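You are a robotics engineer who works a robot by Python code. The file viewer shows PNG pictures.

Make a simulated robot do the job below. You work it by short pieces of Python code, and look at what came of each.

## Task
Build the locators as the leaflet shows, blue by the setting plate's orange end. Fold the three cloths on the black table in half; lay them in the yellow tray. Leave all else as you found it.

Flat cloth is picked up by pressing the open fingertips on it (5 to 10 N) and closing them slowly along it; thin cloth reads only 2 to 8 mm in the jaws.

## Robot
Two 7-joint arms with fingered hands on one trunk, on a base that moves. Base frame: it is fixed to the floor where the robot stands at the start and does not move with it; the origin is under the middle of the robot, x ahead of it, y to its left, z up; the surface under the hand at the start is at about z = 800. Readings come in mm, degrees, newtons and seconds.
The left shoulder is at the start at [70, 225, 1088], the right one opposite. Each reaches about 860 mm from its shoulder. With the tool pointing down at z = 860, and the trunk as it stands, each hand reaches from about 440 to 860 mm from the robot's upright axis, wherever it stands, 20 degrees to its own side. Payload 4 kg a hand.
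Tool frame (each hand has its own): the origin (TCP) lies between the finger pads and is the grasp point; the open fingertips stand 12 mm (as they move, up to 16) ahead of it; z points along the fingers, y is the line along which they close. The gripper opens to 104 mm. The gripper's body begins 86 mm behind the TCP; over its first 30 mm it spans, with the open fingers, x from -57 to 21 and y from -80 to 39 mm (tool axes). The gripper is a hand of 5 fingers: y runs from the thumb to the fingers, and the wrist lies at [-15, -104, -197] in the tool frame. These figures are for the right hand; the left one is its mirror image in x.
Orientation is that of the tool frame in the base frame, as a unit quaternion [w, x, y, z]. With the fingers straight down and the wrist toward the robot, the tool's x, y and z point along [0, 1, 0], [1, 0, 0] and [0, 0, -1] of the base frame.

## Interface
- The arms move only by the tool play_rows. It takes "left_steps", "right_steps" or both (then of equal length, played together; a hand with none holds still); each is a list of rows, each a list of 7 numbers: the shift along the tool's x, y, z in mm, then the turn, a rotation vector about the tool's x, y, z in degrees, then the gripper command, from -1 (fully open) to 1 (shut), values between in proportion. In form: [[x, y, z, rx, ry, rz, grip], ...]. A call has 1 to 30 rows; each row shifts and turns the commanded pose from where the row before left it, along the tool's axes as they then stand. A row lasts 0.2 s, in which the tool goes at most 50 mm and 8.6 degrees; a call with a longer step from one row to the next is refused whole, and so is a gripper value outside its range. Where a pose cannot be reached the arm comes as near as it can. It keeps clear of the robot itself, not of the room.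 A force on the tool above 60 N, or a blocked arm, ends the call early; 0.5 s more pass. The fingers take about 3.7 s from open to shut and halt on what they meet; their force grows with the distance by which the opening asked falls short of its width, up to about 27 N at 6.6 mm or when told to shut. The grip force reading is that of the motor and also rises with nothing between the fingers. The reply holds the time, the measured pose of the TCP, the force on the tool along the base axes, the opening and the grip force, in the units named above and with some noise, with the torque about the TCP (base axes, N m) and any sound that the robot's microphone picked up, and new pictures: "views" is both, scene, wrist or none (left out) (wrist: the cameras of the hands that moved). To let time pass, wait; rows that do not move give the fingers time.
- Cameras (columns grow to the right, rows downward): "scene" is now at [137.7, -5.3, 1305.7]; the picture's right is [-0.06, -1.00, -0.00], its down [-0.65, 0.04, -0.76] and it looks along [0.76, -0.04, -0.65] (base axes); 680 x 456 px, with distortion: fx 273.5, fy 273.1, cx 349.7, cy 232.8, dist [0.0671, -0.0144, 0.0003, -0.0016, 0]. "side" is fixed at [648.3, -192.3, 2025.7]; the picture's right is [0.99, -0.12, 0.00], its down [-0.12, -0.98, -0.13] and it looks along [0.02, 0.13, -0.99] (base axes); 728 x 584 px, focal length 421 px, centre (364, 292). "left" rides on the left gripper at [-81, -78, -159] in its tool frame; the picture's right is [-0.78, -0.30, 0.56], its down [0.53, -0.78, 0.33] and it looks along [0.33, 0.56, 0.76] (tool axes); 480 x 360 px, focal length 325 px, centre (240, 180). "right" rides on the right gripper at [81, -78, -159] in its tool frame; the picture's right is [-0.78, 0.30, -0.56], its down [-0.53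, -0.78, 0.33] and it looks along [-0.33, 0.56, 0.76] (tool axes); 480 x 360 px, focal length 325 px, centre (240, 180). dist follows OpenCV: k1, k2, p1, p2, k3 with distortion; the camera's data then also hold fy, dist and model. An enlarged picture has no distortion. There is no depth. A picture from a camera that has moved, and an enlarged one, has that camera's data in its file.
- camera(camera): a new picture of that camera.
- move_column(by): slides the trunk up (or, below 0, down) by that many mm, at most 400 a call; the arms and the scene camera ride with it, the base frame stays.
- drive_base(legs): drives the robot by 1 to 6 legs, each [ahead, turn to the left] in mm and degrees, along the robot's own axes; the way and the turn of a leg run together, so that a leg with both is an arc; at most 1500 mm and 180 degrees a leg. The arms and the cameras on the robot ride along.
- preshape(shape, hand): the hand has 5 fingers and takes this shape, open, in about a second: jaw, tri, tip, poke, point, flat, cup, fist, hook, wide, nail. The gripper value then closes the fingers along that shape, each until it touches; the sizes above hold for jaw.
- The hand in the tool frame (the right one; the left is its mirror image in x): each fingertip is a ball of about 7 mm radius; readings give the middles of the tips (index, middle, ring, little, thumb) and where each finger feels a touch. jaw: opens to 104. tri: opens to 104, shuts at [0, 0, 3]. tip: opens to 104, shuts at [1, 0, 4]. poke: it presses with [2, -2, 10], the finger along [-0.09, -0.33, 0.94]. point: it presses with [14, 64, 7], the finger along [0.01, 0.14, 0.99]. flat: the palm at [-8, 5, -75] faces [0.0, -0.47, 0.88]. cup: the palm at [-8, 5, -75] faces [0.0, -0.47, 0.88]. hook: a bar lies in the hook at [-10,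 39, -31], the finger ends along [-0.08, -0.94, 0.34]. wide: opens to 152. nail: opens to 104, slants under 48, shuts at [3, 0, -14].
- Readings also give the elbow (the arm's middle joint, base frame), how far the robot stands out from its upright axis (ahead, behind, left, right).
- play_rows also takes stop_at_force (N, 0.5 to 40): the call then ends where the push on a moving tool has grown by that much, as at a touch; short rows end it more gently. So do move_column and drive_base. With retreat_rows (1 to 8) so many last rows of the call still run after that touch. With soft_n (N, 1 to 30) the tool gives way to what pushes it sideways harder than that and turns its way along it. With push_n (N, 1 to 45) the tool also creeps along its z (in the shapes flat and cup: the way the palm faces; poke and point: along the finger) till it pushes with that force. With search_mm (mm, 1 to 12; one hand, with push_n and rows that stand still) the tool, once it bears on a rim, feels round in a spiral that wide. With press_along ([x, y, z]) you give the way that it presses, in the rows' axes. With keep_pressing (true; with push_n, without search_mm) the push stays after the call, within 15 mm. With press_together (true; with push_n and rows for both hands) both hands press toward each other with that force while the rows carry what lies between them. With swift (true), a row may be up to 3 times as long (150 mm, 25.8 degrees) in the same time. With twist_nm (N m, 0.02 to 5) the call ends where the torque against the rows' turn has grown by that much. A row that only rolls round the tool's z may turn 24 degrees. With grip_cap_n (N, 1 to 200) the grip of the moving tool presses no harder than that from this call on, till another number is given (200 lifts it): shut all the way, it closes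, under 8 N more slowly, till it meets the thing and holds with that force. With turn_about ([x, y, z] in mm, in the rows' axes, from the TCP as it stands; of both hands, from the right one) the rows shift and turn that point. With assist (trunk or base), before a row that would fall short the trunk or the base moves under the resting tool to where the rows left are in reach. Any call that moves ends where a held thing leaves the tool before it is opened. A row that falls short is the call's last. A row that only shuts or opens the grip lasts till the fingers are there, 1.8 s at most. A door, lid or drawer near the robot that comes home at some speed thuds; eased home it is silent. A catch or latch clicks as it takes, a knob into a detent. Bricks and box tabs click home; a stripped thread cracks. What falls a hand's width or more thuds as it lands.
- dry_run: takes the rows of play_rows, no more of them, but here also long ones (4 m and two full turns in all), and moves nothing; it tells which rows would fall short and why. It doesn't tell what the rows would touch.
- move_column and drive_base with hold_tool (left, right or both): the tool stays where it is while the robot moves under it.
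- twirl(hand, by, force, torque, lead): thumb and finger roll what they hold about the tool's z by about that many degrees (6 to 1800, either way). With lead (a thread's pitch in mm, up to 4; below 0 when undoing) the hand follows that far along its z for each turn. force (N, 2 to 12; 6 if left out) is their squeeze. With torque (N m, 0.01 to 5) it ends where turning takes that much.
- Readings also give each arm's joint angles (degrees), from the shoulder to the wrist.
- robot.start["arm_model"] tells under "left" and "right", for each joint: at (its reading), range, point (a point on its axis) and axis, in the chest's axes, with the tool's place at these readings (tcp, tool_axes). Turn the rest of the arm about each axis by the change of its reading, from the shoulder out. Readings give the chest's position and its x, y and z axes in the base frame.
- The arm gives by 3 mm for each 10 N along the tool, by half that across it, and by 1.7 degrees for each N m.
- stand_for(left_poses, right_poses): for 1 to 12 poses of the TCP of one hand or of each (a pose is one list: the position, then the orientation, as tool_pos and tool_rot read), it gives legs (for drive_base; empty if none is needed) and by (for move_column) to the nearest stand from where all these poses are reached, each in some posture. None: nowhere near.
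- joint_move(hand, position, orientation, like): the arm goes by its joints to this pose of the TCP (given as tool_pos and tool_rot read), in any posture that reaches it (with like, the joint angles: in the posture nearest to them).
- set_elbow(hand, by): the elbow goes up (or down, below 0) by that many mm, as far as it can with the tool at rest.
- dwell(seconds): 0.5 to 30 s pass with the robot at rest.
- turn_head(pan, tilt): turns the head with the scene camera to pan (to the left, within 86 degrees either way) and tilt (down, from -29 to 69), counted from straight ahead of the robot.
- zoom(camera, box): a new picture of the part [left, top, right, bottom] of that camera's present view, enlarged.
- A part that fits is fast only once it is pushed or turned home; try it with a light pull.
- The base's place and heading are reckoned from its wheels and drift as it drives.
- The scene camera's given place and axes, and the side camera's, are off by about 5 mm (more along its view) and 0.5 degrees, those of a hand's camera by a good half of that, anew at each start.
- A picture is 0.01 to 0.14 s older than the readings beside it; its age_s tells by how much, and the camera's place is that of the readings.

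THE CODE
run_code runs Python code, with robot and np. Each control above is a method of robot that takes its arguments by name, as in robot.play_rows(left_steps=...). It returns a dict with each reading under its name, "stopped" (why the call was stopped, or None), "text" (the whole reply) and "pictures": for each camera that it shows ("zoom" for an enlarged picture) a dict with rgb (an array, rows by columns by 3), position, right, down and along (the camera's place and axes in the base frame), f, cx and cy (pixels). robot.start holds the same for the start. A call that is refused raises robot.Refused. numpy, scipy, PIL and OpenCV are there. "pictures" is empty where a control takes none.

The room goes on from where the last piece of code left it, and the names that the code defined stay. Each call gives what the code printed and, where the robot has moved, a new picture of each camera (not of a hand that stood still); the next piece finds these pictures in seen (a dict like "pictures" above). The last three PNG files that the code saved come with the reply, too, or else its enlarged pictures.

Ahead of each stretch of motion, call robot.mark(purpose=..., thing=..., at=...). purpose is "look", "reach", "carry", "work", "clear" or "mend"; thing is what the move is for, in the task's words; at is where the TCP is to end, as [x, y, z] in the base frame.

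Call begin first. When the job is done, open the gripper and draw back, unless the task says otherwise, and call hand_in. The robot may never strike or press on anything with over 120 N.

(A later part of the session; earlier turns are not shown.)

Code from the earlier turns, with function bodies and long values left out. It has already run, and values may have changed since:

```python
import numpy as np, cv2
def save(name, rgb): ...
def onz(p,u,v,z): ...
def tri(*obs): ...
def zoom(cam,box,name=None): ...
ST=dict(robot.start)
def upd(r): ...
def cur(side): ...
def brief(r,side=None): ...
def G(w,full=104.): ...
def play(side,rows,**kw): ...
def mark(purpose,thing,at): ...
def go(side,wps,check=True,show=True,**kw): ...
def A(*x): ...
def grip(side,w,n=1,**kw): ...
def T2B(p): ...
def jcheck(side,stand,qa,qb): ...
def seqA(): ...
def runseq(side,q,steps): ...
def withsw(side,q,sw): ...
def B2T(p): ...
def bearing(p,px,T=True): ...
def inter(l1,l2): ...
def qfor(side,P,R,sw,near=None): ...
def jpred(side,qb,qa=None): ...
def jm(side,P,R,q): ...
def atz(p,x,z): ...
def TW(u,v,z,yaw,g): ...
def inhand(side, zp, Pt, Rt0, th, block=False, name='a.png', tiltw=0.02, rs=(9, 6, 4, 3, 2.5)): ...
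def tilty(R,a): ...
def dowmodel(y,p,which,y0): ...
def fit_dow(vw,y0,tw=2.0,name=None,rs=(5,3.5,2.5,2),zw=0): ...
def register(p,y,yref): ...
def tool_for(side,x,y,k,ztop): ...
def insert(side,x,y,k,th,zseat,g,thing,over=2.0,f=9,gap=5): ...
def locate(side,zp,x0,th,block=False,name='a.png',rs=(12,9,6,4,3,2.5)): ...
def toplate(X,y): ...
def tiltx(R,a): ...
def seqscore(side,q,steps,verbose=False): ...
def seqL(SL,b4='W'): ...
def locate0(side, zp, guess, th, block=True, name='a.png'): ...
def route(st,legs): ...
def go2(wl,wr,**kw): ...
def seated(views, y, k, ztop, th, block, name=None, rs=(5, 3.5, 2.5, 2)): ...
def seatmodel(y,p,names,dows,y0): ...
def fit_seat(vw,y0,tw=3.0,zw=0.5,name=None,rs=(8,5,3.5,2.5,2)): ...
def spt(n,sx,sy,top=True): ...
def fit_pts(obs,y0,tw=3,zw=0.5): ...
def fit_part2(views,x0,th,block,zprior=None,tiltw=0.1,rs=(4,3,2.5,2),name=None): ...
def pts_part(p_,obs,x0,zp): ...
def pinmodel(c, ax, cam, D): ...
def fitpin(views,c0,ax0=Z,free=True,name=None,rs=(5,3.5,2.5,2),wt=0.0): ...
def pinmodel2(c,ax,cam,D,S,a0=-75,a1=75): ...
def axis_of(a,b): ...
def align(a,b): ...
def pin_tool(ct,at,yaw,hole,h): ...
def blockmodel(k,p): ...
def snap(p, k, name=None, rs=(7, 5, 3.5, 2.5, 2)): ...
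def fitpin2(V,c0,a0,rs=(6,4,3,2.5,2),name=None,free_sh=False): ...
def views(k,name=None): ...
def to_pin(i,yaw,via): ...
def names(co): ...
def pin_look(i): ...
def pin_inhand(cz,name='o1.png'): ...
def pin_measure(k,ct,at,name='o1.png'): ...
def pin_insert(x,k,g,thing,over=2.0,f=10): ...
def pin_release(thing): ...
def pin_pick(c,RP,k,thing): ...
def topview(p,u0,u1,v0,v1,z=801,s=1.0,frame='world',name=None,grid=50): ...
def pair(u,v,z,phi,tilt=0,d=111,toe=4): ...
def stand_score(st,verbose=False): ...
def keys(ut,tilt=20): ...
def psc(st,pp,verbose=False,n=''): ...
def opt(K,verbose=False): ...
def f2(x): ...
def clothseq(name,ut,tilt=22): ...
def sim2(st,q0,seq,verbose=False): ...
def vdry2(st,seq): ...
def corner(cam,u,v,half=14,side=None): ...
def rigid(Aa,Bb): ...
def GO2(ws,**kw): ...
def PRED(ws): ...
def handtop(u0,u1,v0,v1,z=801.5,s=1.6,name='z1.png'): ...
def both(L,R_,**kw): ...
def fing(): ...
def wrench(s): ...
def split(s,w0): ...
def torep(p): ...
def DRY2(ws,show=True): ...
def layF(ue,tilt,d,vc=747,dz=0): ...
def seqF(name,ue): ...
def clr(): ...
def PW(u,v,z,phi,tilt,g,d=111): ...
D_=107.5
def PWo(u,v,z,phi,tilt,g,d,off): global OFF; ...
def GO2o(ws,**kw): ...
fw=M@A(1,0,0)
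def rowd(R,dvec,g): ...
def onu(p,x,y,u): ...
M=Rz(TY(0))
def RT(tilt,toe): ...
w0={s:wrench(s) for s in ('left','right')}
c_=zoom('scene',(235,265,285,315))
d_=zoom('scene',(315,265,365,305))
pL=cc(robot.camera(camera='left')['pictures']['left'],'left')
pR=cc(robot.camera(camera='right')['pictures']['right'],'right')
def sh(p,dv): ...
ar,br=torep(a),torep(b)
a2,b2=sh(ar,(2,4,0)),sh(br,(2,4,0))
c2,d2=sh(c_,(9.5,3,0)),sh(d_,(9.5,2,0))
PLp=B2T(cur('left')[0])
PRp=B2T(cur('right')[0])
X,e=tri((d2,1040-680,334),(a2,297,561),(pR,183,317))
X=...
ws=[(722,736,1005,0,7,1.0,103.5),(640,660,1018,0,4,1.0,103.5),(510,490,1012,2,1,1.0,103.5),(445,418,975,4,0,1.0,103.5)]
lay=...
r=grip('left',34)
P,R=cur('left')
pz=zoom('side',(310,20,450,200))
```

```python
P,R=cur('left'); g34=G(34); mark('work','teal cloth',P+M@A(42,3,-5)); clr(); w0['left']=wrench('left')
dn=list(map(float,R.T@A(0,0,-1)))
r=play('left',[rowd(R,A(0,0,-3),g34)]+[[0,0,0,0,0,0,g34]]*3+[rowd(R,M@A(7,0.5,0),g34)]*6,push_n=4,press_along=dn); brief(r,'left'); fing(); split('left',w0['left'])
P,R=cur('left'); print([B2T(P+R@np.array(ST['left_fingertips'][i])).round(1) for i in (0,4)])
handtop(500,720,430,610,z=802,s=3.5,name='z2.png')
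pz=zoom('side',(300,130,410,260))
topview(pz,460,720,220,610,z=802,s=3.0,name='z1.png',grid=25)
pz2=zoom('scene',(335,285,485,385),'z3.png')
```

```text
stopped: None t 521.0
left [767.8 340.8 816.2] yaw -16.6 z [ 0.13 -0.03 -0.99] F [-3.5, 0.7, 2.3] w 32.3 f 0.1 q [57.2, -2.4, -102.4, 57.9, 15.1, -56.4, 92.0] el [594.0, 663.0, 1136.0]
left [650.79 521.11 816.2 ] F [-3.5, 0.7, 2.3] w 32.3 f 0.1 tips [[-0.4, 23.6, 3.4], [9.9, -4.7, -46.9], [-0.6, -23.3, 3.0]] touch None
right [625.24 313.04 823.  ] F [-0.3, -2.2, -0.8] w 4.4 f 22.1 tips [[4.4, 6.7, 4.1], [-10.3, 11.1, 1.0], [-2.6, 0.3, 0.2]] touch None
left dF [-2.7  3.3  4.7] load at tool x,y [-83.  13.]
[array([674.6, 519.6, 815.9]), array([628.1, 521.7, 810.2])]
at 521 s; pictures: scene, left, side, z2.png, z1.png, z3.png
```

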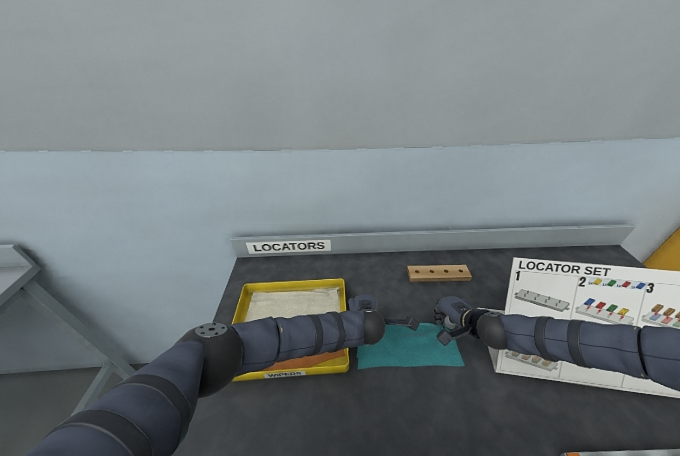

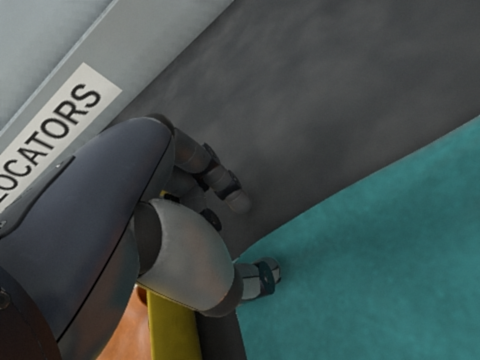

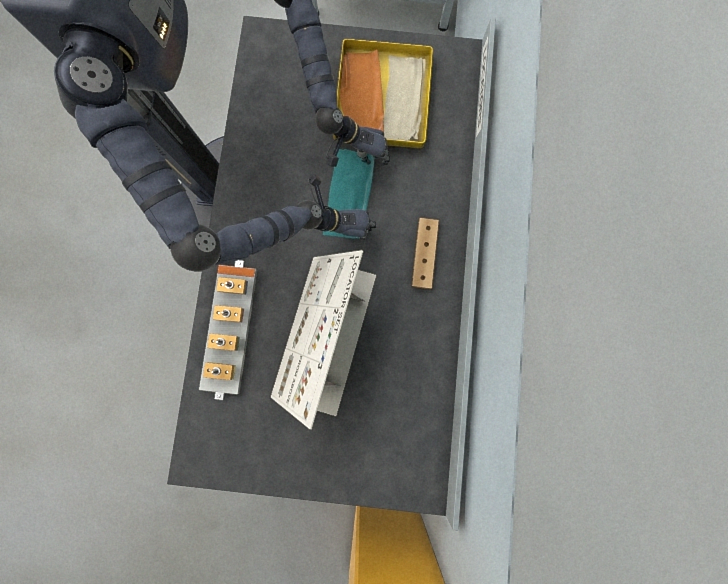

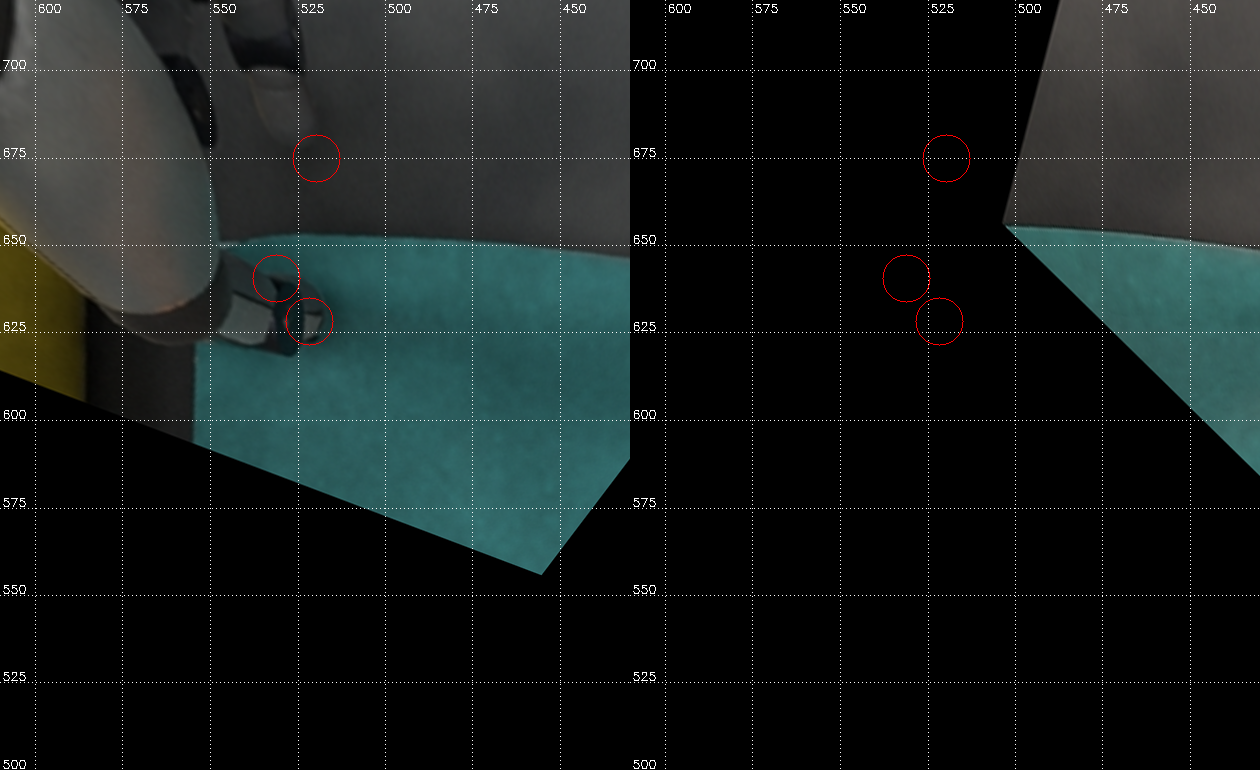

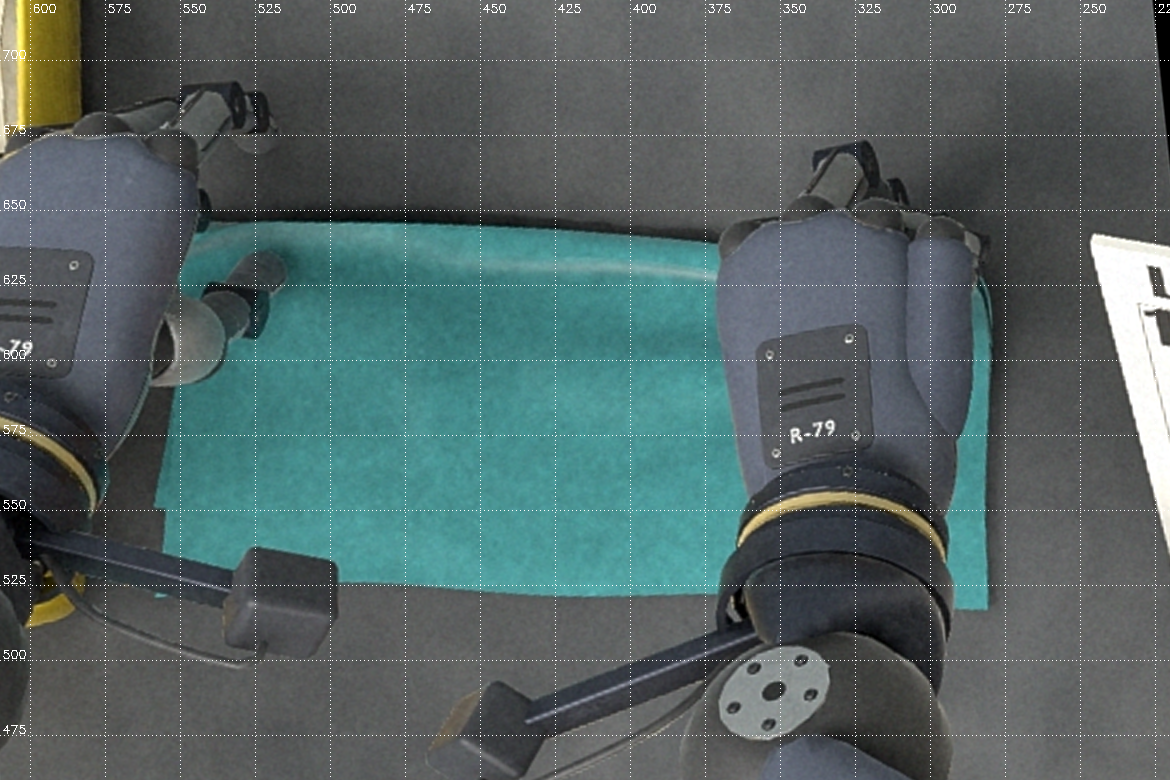

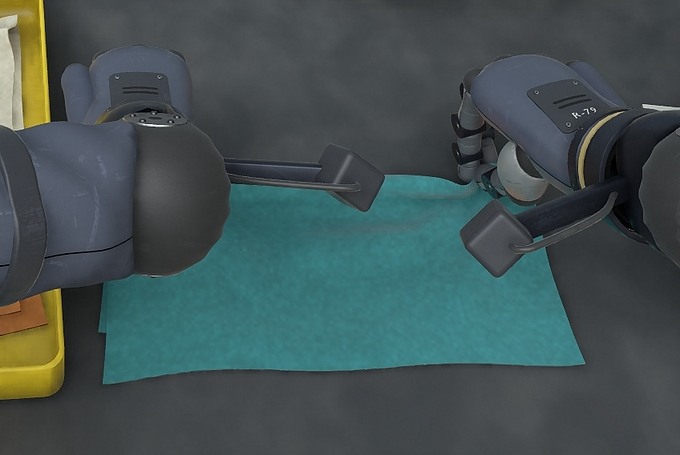

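```python
P,R=cur('left'); Rt=PW(640,416,813,-3,0.4,1.0,D_)[0][1]
th=np.array(ST['left_fingertips'][4]); tw=P+R@th-fw*4
Pt=tw-Rt@th; print(B2T(Pt))
mark('work','teal cloth',Pt); clr()
r=go('left',[(Pt,Rt,g34)],n=3,push_n=5); fing()
r=play('left',[[0,0,0,0,0,0,1.0]]*3,push_n=6.5); brief(r,'left'); fing()
p=zoom('left',(190,180,350,300),'z2.png')
pz=zoom('side',(300,130,410,260))
topview(pz,460,720,220,610,z=802,s=3.0,name='z1.png',grid=25)
```

```text
[647.11 518.23 813.39]
3 rows
stopped: None t 522.1
left [765.1 338.3 812.3] yaw -23.7 z [ 0.02  0.   -1.  ] F [2.1, -2.9, 2.8] w 34.5 f 0.1 q [58.9, -2.1, -101.5, 55.3, 26.8, -49.7, 78.0] el [600.0, 663.0, 1145.0]
left [648.76 518.05 812.3 ] F [2.1, -2.9, 2.8] w 34.5 f 0.1 tips [[-0.4, 23.6, 3.4], [9.9, -4.7, -46.9], [-0.1, -21.3, 2.4]] touch None
right [625.56 313.02 822.7 ] F [-0.3, -2.1, -0.6] w 4.4 f 21.9 tips [[4.4, 6.7, 4.1], [-10.3, 11.1, 1.0], [-2.6, 0.3, 0.2]] touch None
stopped: None t 525.7
left [762.4 338.1 812.6] yaw -23.7 z [ 0.01 -0.   -1.  ] F [-5.1, -2.0, 5.6] w 0.0 f 14.3 q [58.9, -2.0, -101.4, 55.6, 26.8, -49.8, 78.0] el [600.0, 664.0, 1144.0]
left [646.18 517.21 812.6 ] F [-5.1, -2.0, 5.6] w 0.0 f 14.3 tips [[-3.0, -2.9, 1.6], [9.1, -3.0, -57.3], [1.4, -13.9, 3.0]] touch None
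right [624.83 313.05 823.3 ] F [0.0, -1.8, -1.0] w 4.4 f 22.3 tips [[3.5, 8.4, 3.9], [-10.3, 11.1, 1.0], [-2.6, 0.3, 0.2]] touch None
at 527 s; pictures: scene, left, side, z2.png, z1.png
```

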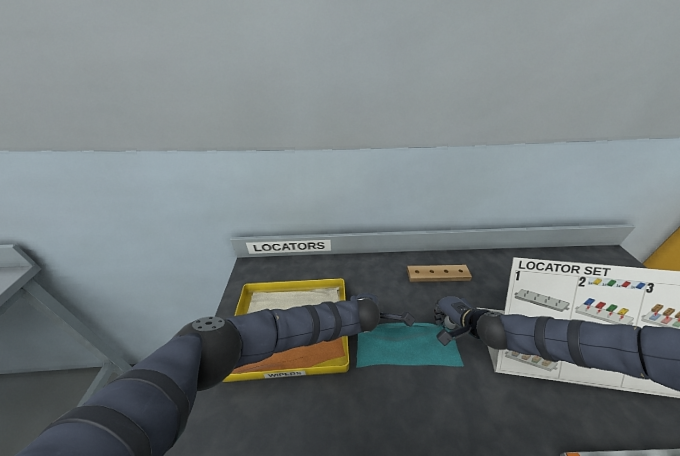

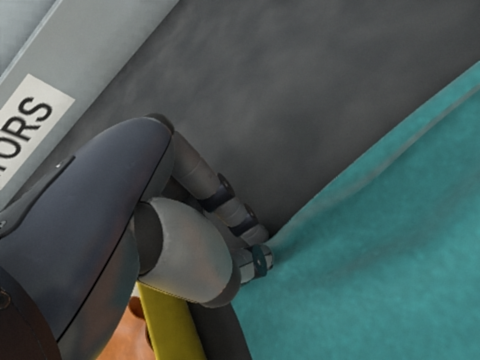

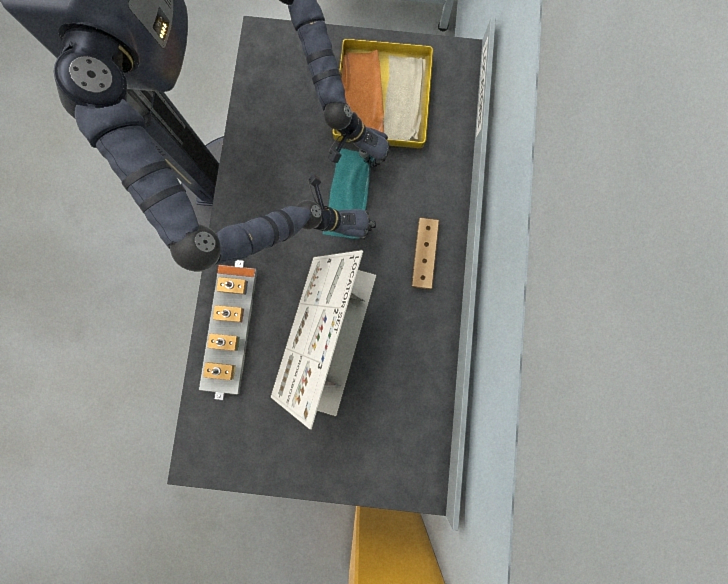

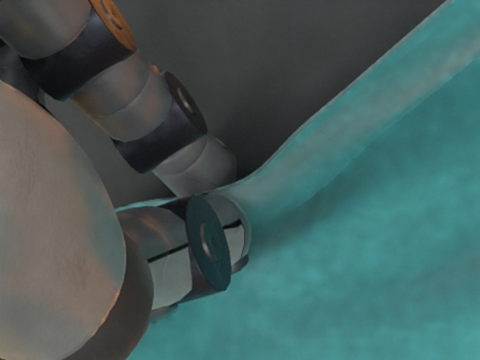

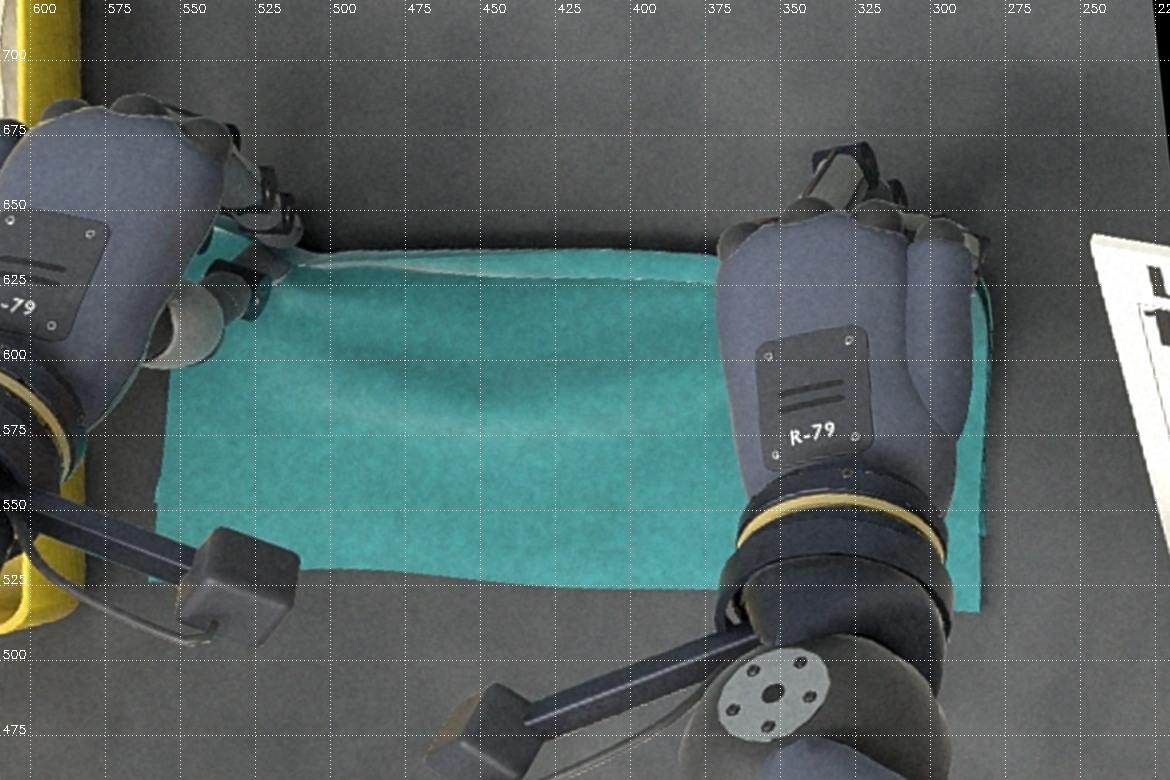

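```python
mark('carry','teal cloth',T2B(A(585,470,1005))); clr()
PL,RL=cur('left')
r=play('left',[rowd(RL,A(0,0,z_),1.0) for z_ in (3,5,6)]); brief(r,'left'); fing()
p=zoom('left',(190,180,350,300),'z2.png')
```

```text
stopped: None t 529.2
left [765.3 339.7 823.1] yaw -23.7 z [ 0.01  0.   -1.  ] F [-2.7, -6.1, 1.9] w 0.0 f 13.4 q [57.9, -0.6, -97.2, 58.2, 24.9, -52.5, 75.5] el [600.0, 672.0, 1140.0]
left [648.62 519.45 823.1 ] F [-2.7, -6.1, 1.9] w 0.0 f 13.4 tips [[-3.0, -0.8, 3.2], [8.9, -2.4, -58.5], [0.0, -12.7, 3.2]] touch None
right [625.87 312.99 822.8 ] F [-0.5, -1.7, -1.2] w 4.4 f 22.1 tips [[3.5, 8.4, 3.9], [-10.3, 11.1, 1.0], [-2.6, 0.3, 0.2]] touch None
at 530 s; pictures: scene, left, side, z2.png
```

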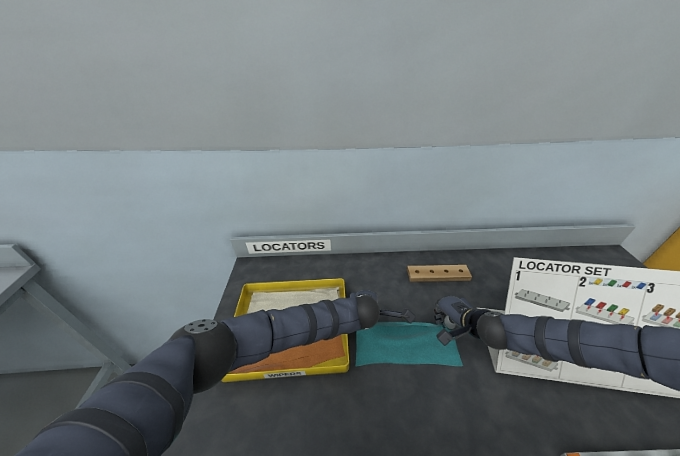

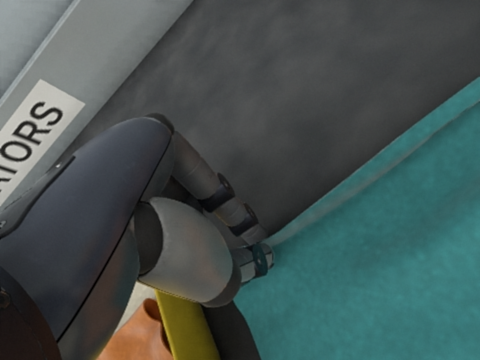

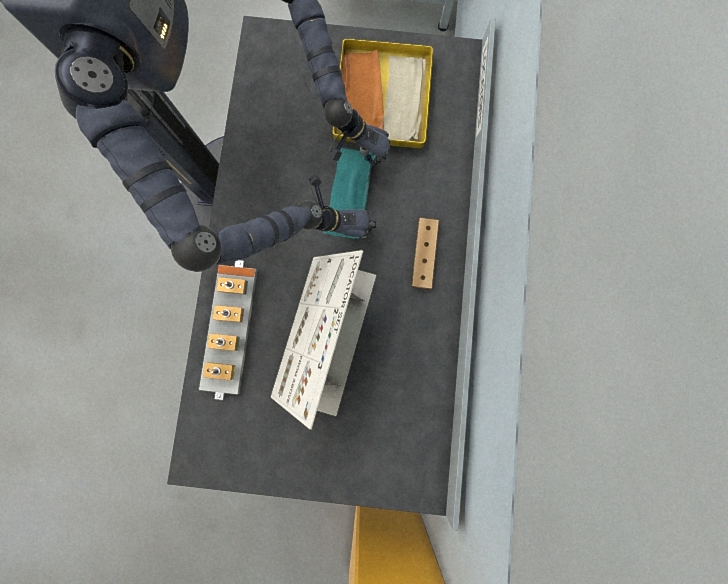

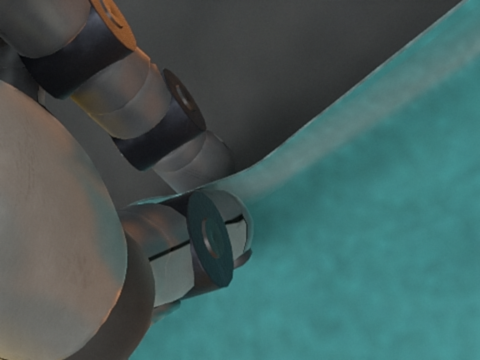

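```python
OFF={'left':A(6,0,0),'right':A(-5,0,0)}
ws=[(622,417,875,-2,4,1.0,102.5),(595,425,955,-1,3,1.0,102.5),(595,480,1003,0,3,1.0,102.5),(660,640,1008,0,5,1.0,102.5),(725,732,990,0,8,1.0,102.5),(742,740,962,0,9,1.0,102.5)]
PRED(ws); DRY2(ws)
mark('carry','teal cloth',T2B(A(650,740,834))); clr()
r=GO2(ws,vmax=27); fing()
r=upd(robot.dwell(seconds=0.8))
a=zoom('side',(385,95,435,140)); b=zoom('side',(390,10,440,70)); save('z1.png',np.hstack([a['rgb'],b['rgb']]))
c_=zoom('scene',(235,265,285,315)); d_=zoom('scene',(315,265,365,305)); save('z2.png',np.hstack([c_['rgb'],d_['rgb']]))
```

```text
rows 14 hand clr 237 arm clr 319 jointmargin 24 err 0 elbowz 1146 q [ 70.  43. -90.  79.  40. -39.  52.] el [ 615.  908. 1229.]
rows 14 hand clr 50 arm clr 94 jointmargin 26 err 0 elbowz 1221 q [  78.    7. -105.   67.   35.  -54.   81.] el [ 540.  227. 1244.]
every row is in reach
23 rows
stopped: None t 539.5
left [937.3 630.3 961.5] yaw -20.7 z [ 0.16 -0.04 -0.99] F [-1.3, -1.9, -0.9] w 0.0 f 13.7 q [68.9, 43.0, -88.6, 79.6, 39.7, -39.1, 52.3] el [614.0, 909.0, 1227.0]
right [879.  433.1 963.3] yaw -6.8 z [ 0.15 -0.04 -0.99] F [-0.5, -1.5, 0.2] w 4.6 f 22.1 q [77.6, 7.0, -103.8, 67.5, 35.3, -54.1, 80.1] el [540.0, 226.0, 1243.0]
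left [746.9  842.52 961.5 ] F [-1.3, -1.9, -0.9] w 0.0 f 13.7 tips [[-3.0, -0.8, 3.2], [8.9, -2.4, -58.5], [0.0, -12.7, 3.2]] touch None
right [736.97 637.12 963.3 ] F [-0.5, -1.5, 0.2] w 4.6 f 22.1 tips [[3.5, 8.4, 3.9], [-10.3, 11.1, 1.0], [-2.6, 0.3, 0.2]] touch None
at 541 s; pictures: scene, right, left, side, z1.png, z2.png
```

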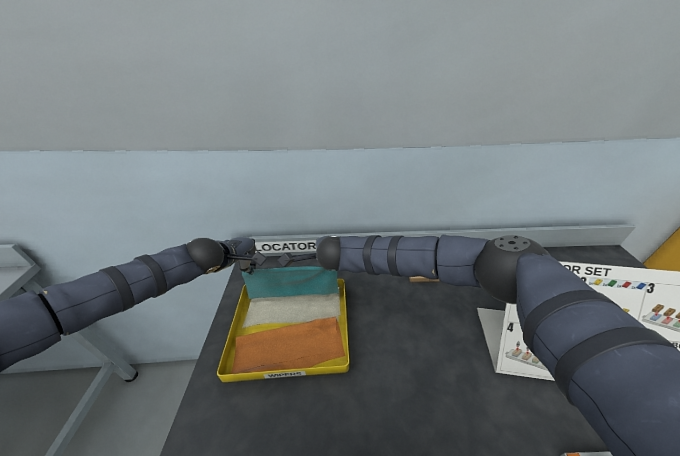

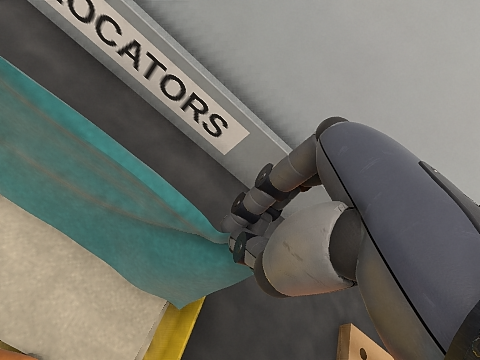

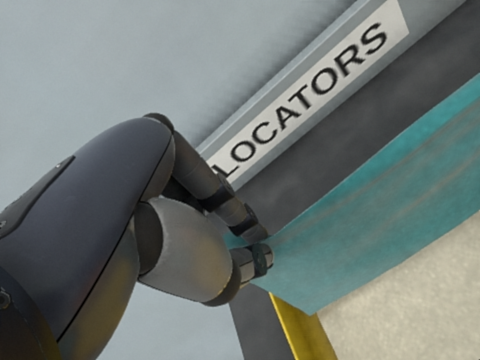

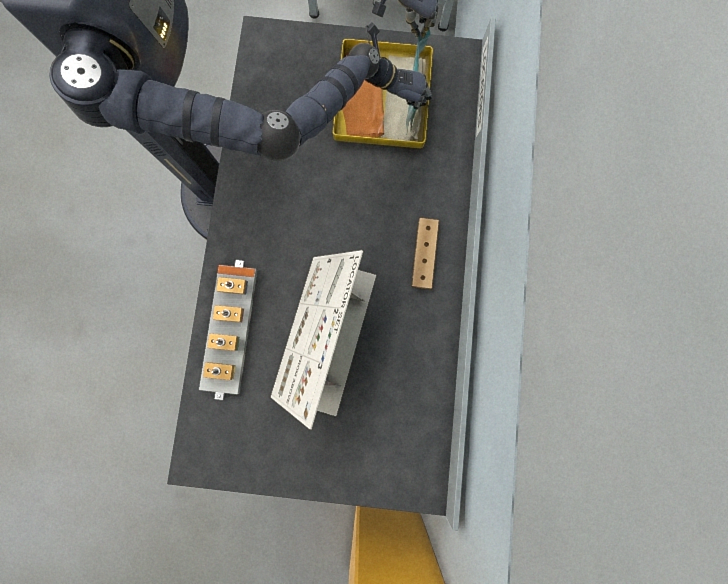

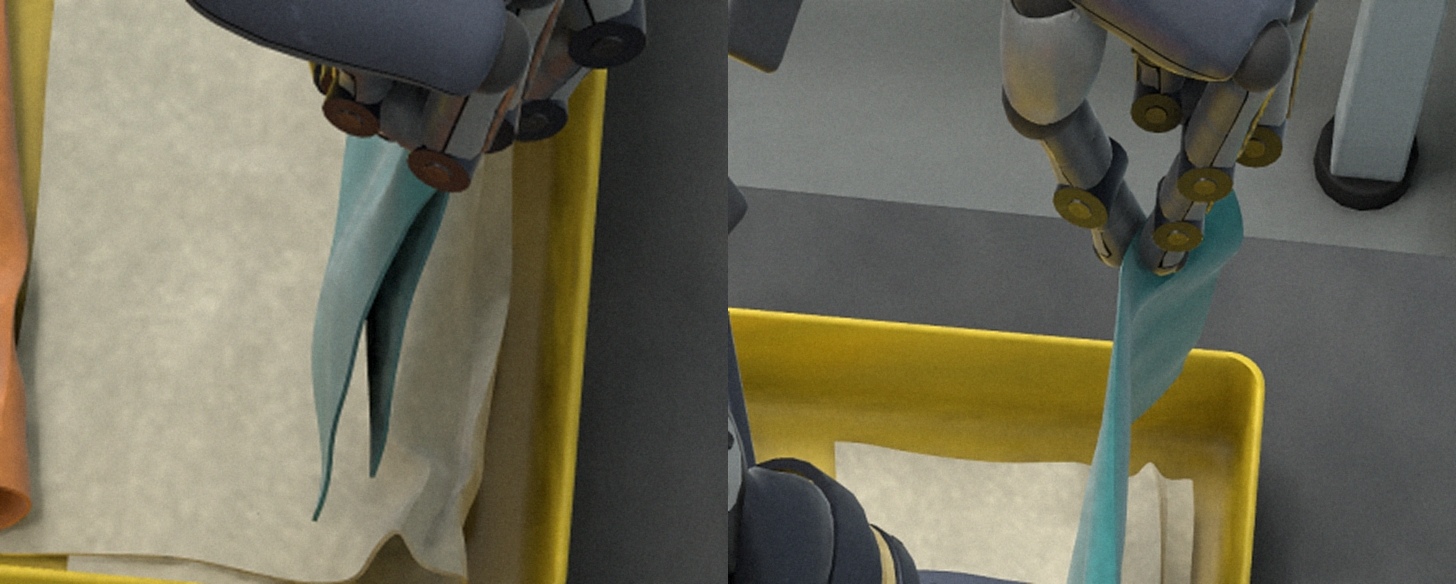

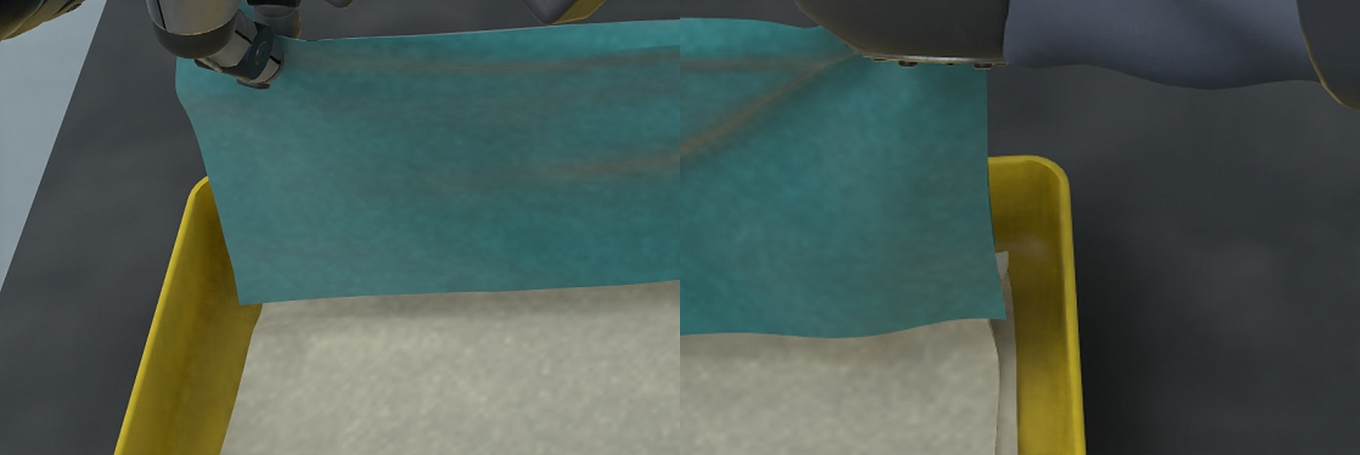

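```python
lay=[(740,740,941,0,9,1.0,102.5),(733,740,928,0,8.5,1.0,102.5),(729,740,910,0,8,1.0,102.5),(712,740,882,0,6,1.0,102.5),(686,740,855,0,3,1.0,102.5),(660,740,840,0,0,1.0,102.5)]
PRED(lay); clr(); r=GO2(lay,vmax=15); fing()
pz2=zoom('scene',(205,260,365,380),'z3.png')
pz=zoom('side',(310,20,450,170))
topview(pz,480,810,560,930,z=812,s=2.5,name='z1.png',grid=25)
handtop(600,800,580,910,z=814,s=2.2,name='z2.png')
```

```text
rows 5 hand clr 547 arm clr 631 jointmargin 56 err 0 elbowz 1182 q [ 58.  43. -91.  79.  35. -36.  58.] el [ 593.  914. 1182.]
rows 5 hand clr 374 arm clr 241 jointmargin 28 err 0 elbowz 1181 q [  66.    6. -108.   67.   32.  -52.   85.] el [ 520.  236. 1181.]
12 rows
stopped: None t 543.5
left [858.5 649.5 840.3] yaw -20.7 z [ 0. -0. -1.] F [-0.7, -3.9, -1.7] w 0.0 f 13.2 q [57.8, 43.1, -91.3, 79.7, 34.5, -36.5, 57.7] el [592.0, 914.0, 1182.0]
right [799.8 452.9 839.4] yaw -6.5 z [ 0.01  0.   -1.  ] F [0.6, -1.8, 0.9] w 4.6 f 21.9 q [66.2, 6.3, -107.4, 67.2, 31.2, -52.1, 85.5] el [519.0, 235.0, 1179.0]
left [665.8  842.51 840.3 ] F [-0.7, -3.9, -1.7] w 0.0 f 13.2 tips [[-3.0, -0.8, 3.2], [8.9, -2.4, -58.5], [0.0, -12.7, 3.2]] touch None
right [655.33 637.6  839.4 ] F [0.6, -1.8, 0.9] w 4.6 f 21.9 tips [[3.5, 8.4, 3.9], [-10.3, 11.1, 1.0], [-2.6, 0.3, 0.2]] touch None
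at 544 s; pictures: scene, right, left, side, z3.png, z1.png, z2.png
```

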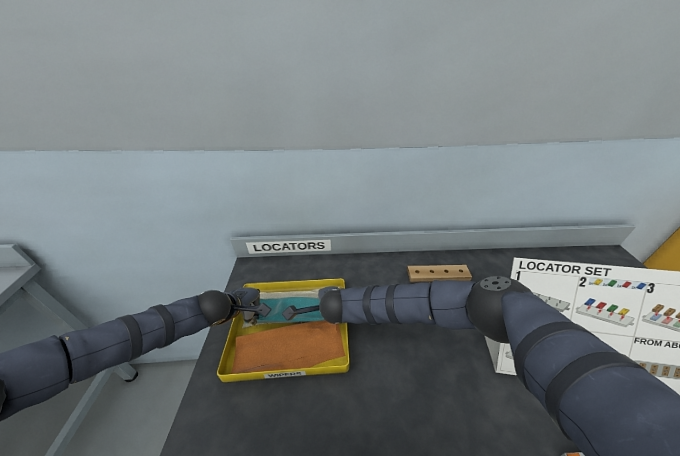

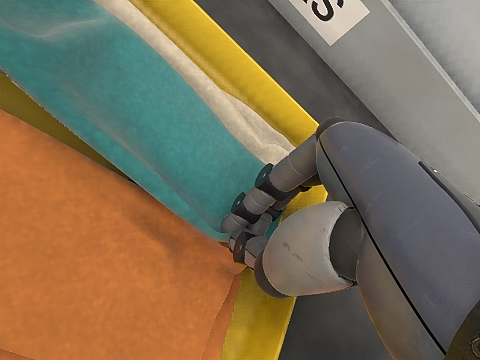

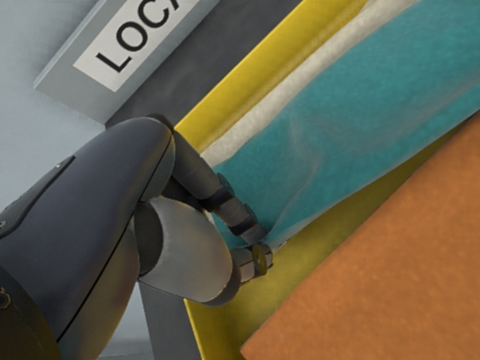

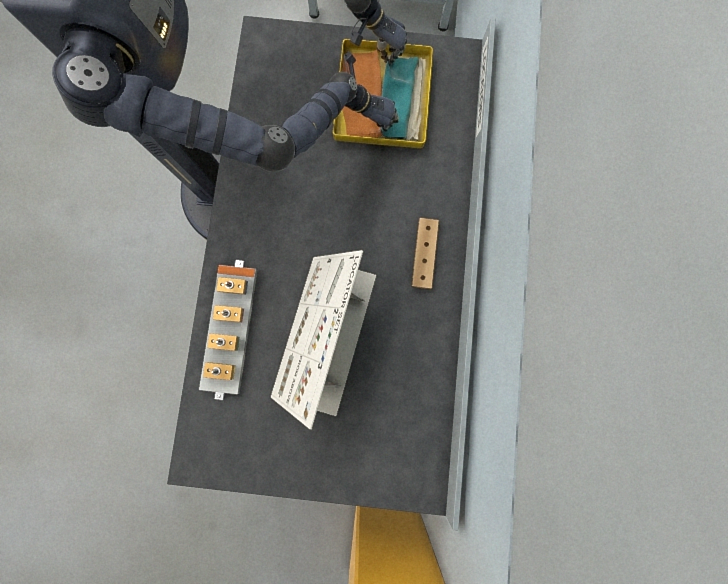

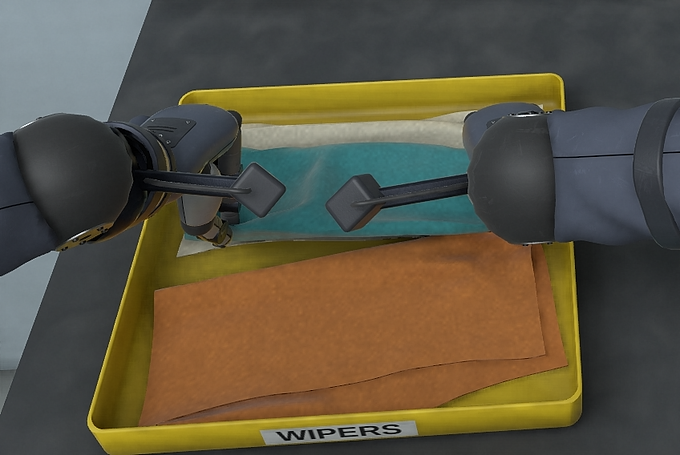

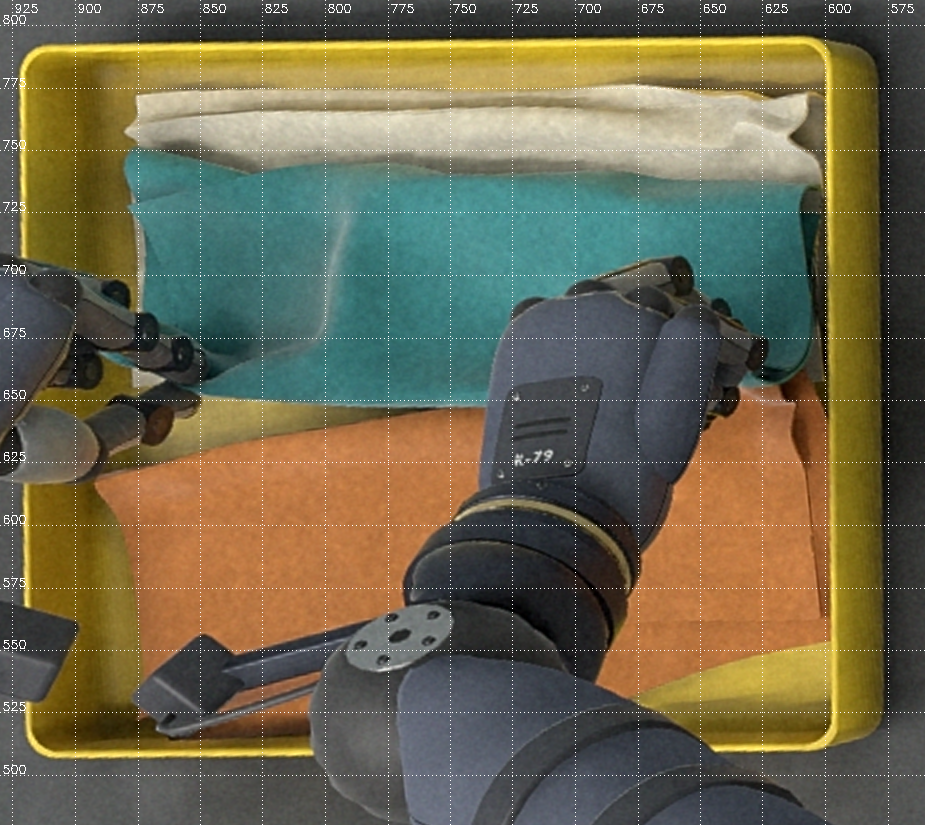

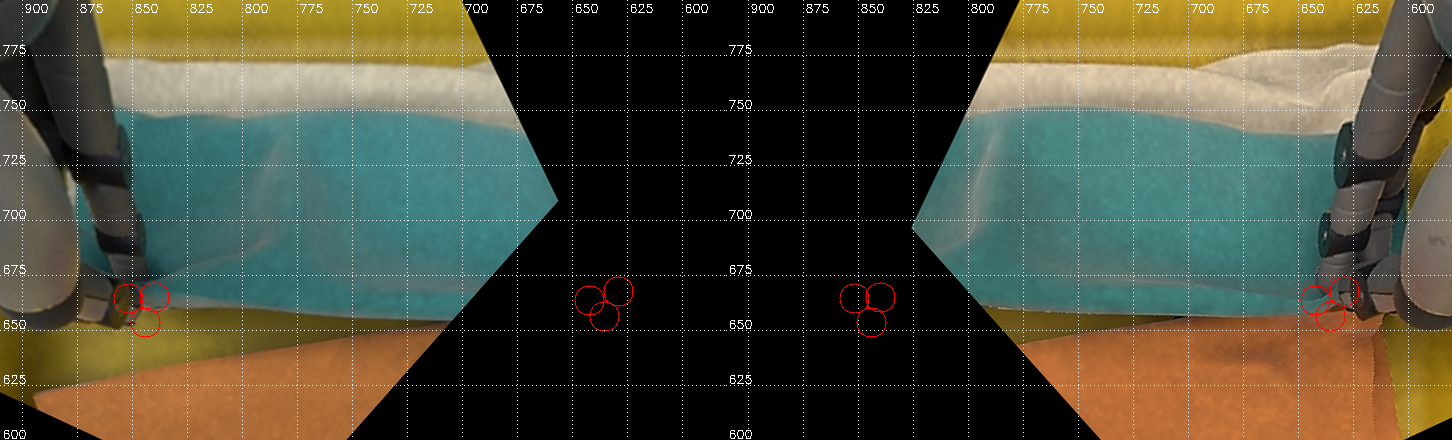

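```python
a=zoom('side',(378,112,428,150)); b=zoom('side',(385,42,435,82)); save('z1.png',np.hstack([a['rgb'],b['rgb']]))
a=zoom('right',(60,30,330,260)); b=zoom('left',(170,40,440,270)); save('z2.png',np.hstack([b['rgb'],a['rgb']]))
pz=zoom('side',(375,50,435,145),'z3.png')
```

```text
at 544 s; pictures: z1.png, z2.png, z3.png
```

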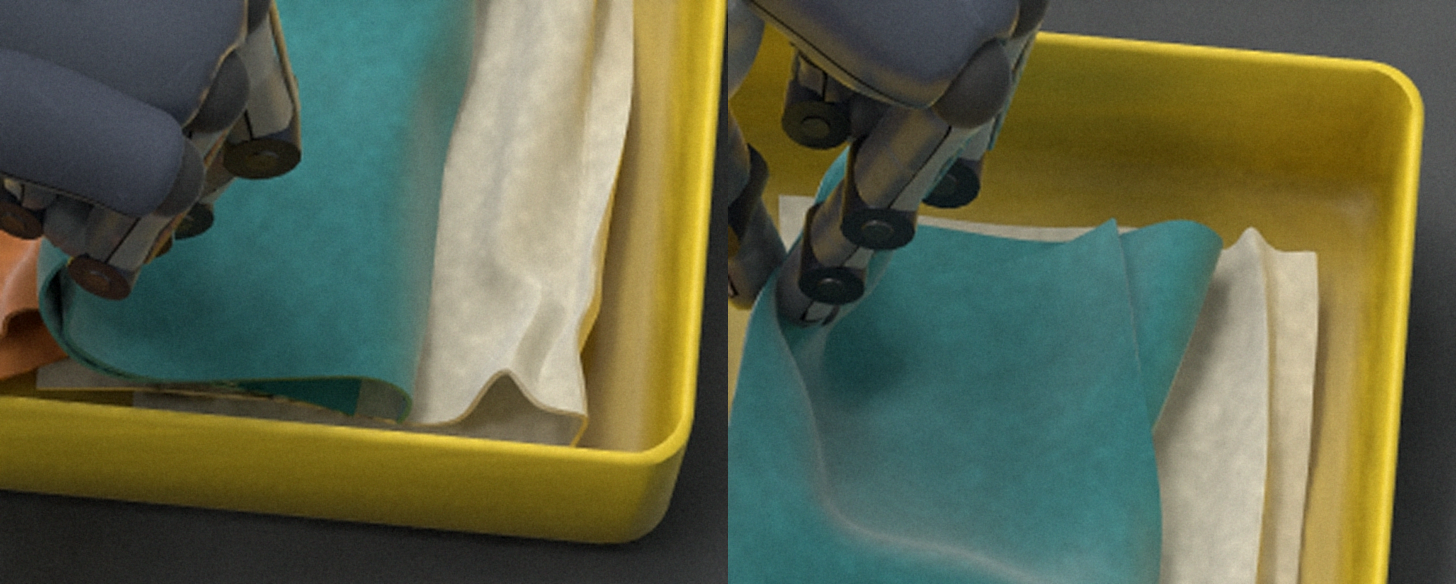

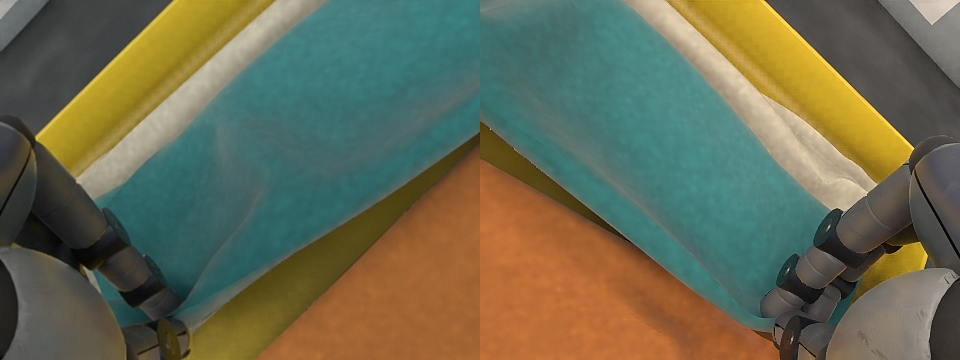

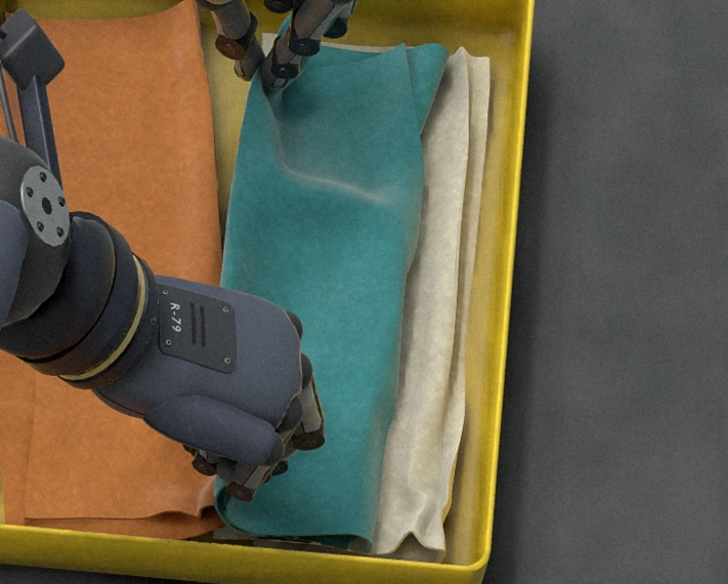

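```python
clr(); r=GO2o([(646,740,833,0,-2,1.0,102.5,(-15,0,5)),(634,740,829,0,-3,1.0,102.5,(-15,0,8))],vmax=10) if False else None
OFF={'left':A(6,0,0),'right':A(-14,0,7)}
ws=[(640,740,830,0,-3,1.0,102.5)]
PRED(ws); r=GO2(ws,vmax=8); fing()
pz=zoom('side',(365,45,440,148),'z3.png')
a=zoom('side',(372,112,428,150)); b=zoom('side',(379,42,435,82)); save('z1.png',np.hstack([a['rgb'],b['rgb']]))
handtop(600,800,580,910,z=814,s=2.2,name='z2.png')
```

```text
rows 2 hand clr 547 arm clr 631 jointmargin 55 err 0 elbowz 1182 q [ 58.  44. -92.  81.  37. -38.  57.] el [ 590.  918. 1182.]
rows 2 hand clr 374 arm clr 236 jointmargin 30 err 0 elbowz 1179 q [  66.    8. -107.   72.   33.  -55.   86.] el [ 517.  227. 1179.]
5 rows
stopped: None t 545.0
left [838.8 654.3 829.9] yaw -20.7 z [-0.05  0.01 -1.  ] F [-0.5, -2.0, 0.0] w 0.0 f 13.8 q [57.3, 43.8, -92.1, 81.1, 37.3, -38.0, 56.4] el [589.0, 918.0, 1181.0]
right [771.4 460.1 837.8] yaw -6.6 z [-0.04  0.01 -1.  ] F [1.2, -1.2, 0.3] w 4.6 f 22.1 q [65.8, 8.0, -106.8, 72.5, 32.6, -55.5, 85.7] el [516.0, 226.0, 1177.0]
left [645.52 842.51 829.9 ] F [-0.5, -2.0, 0.0] w 0.0 f 13.8 tips [[-3.0, -0.8, 3.2], [8.9, -2.4, -58.5], [0.0, -12.7, 3.2]] touch None
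right [626.03 637.87 837.8 ] F [1.2, -1.2, 0.3] w 4.6 f 22.1 tips [[4.0, 7.7, 5.3], [-10.3, 11.1, 1.0], [-2.6, 0.3, 0.2]] touch None
at 547 s; pictures: scene, right, left, side, z3.png, z1.png, z2.png
```

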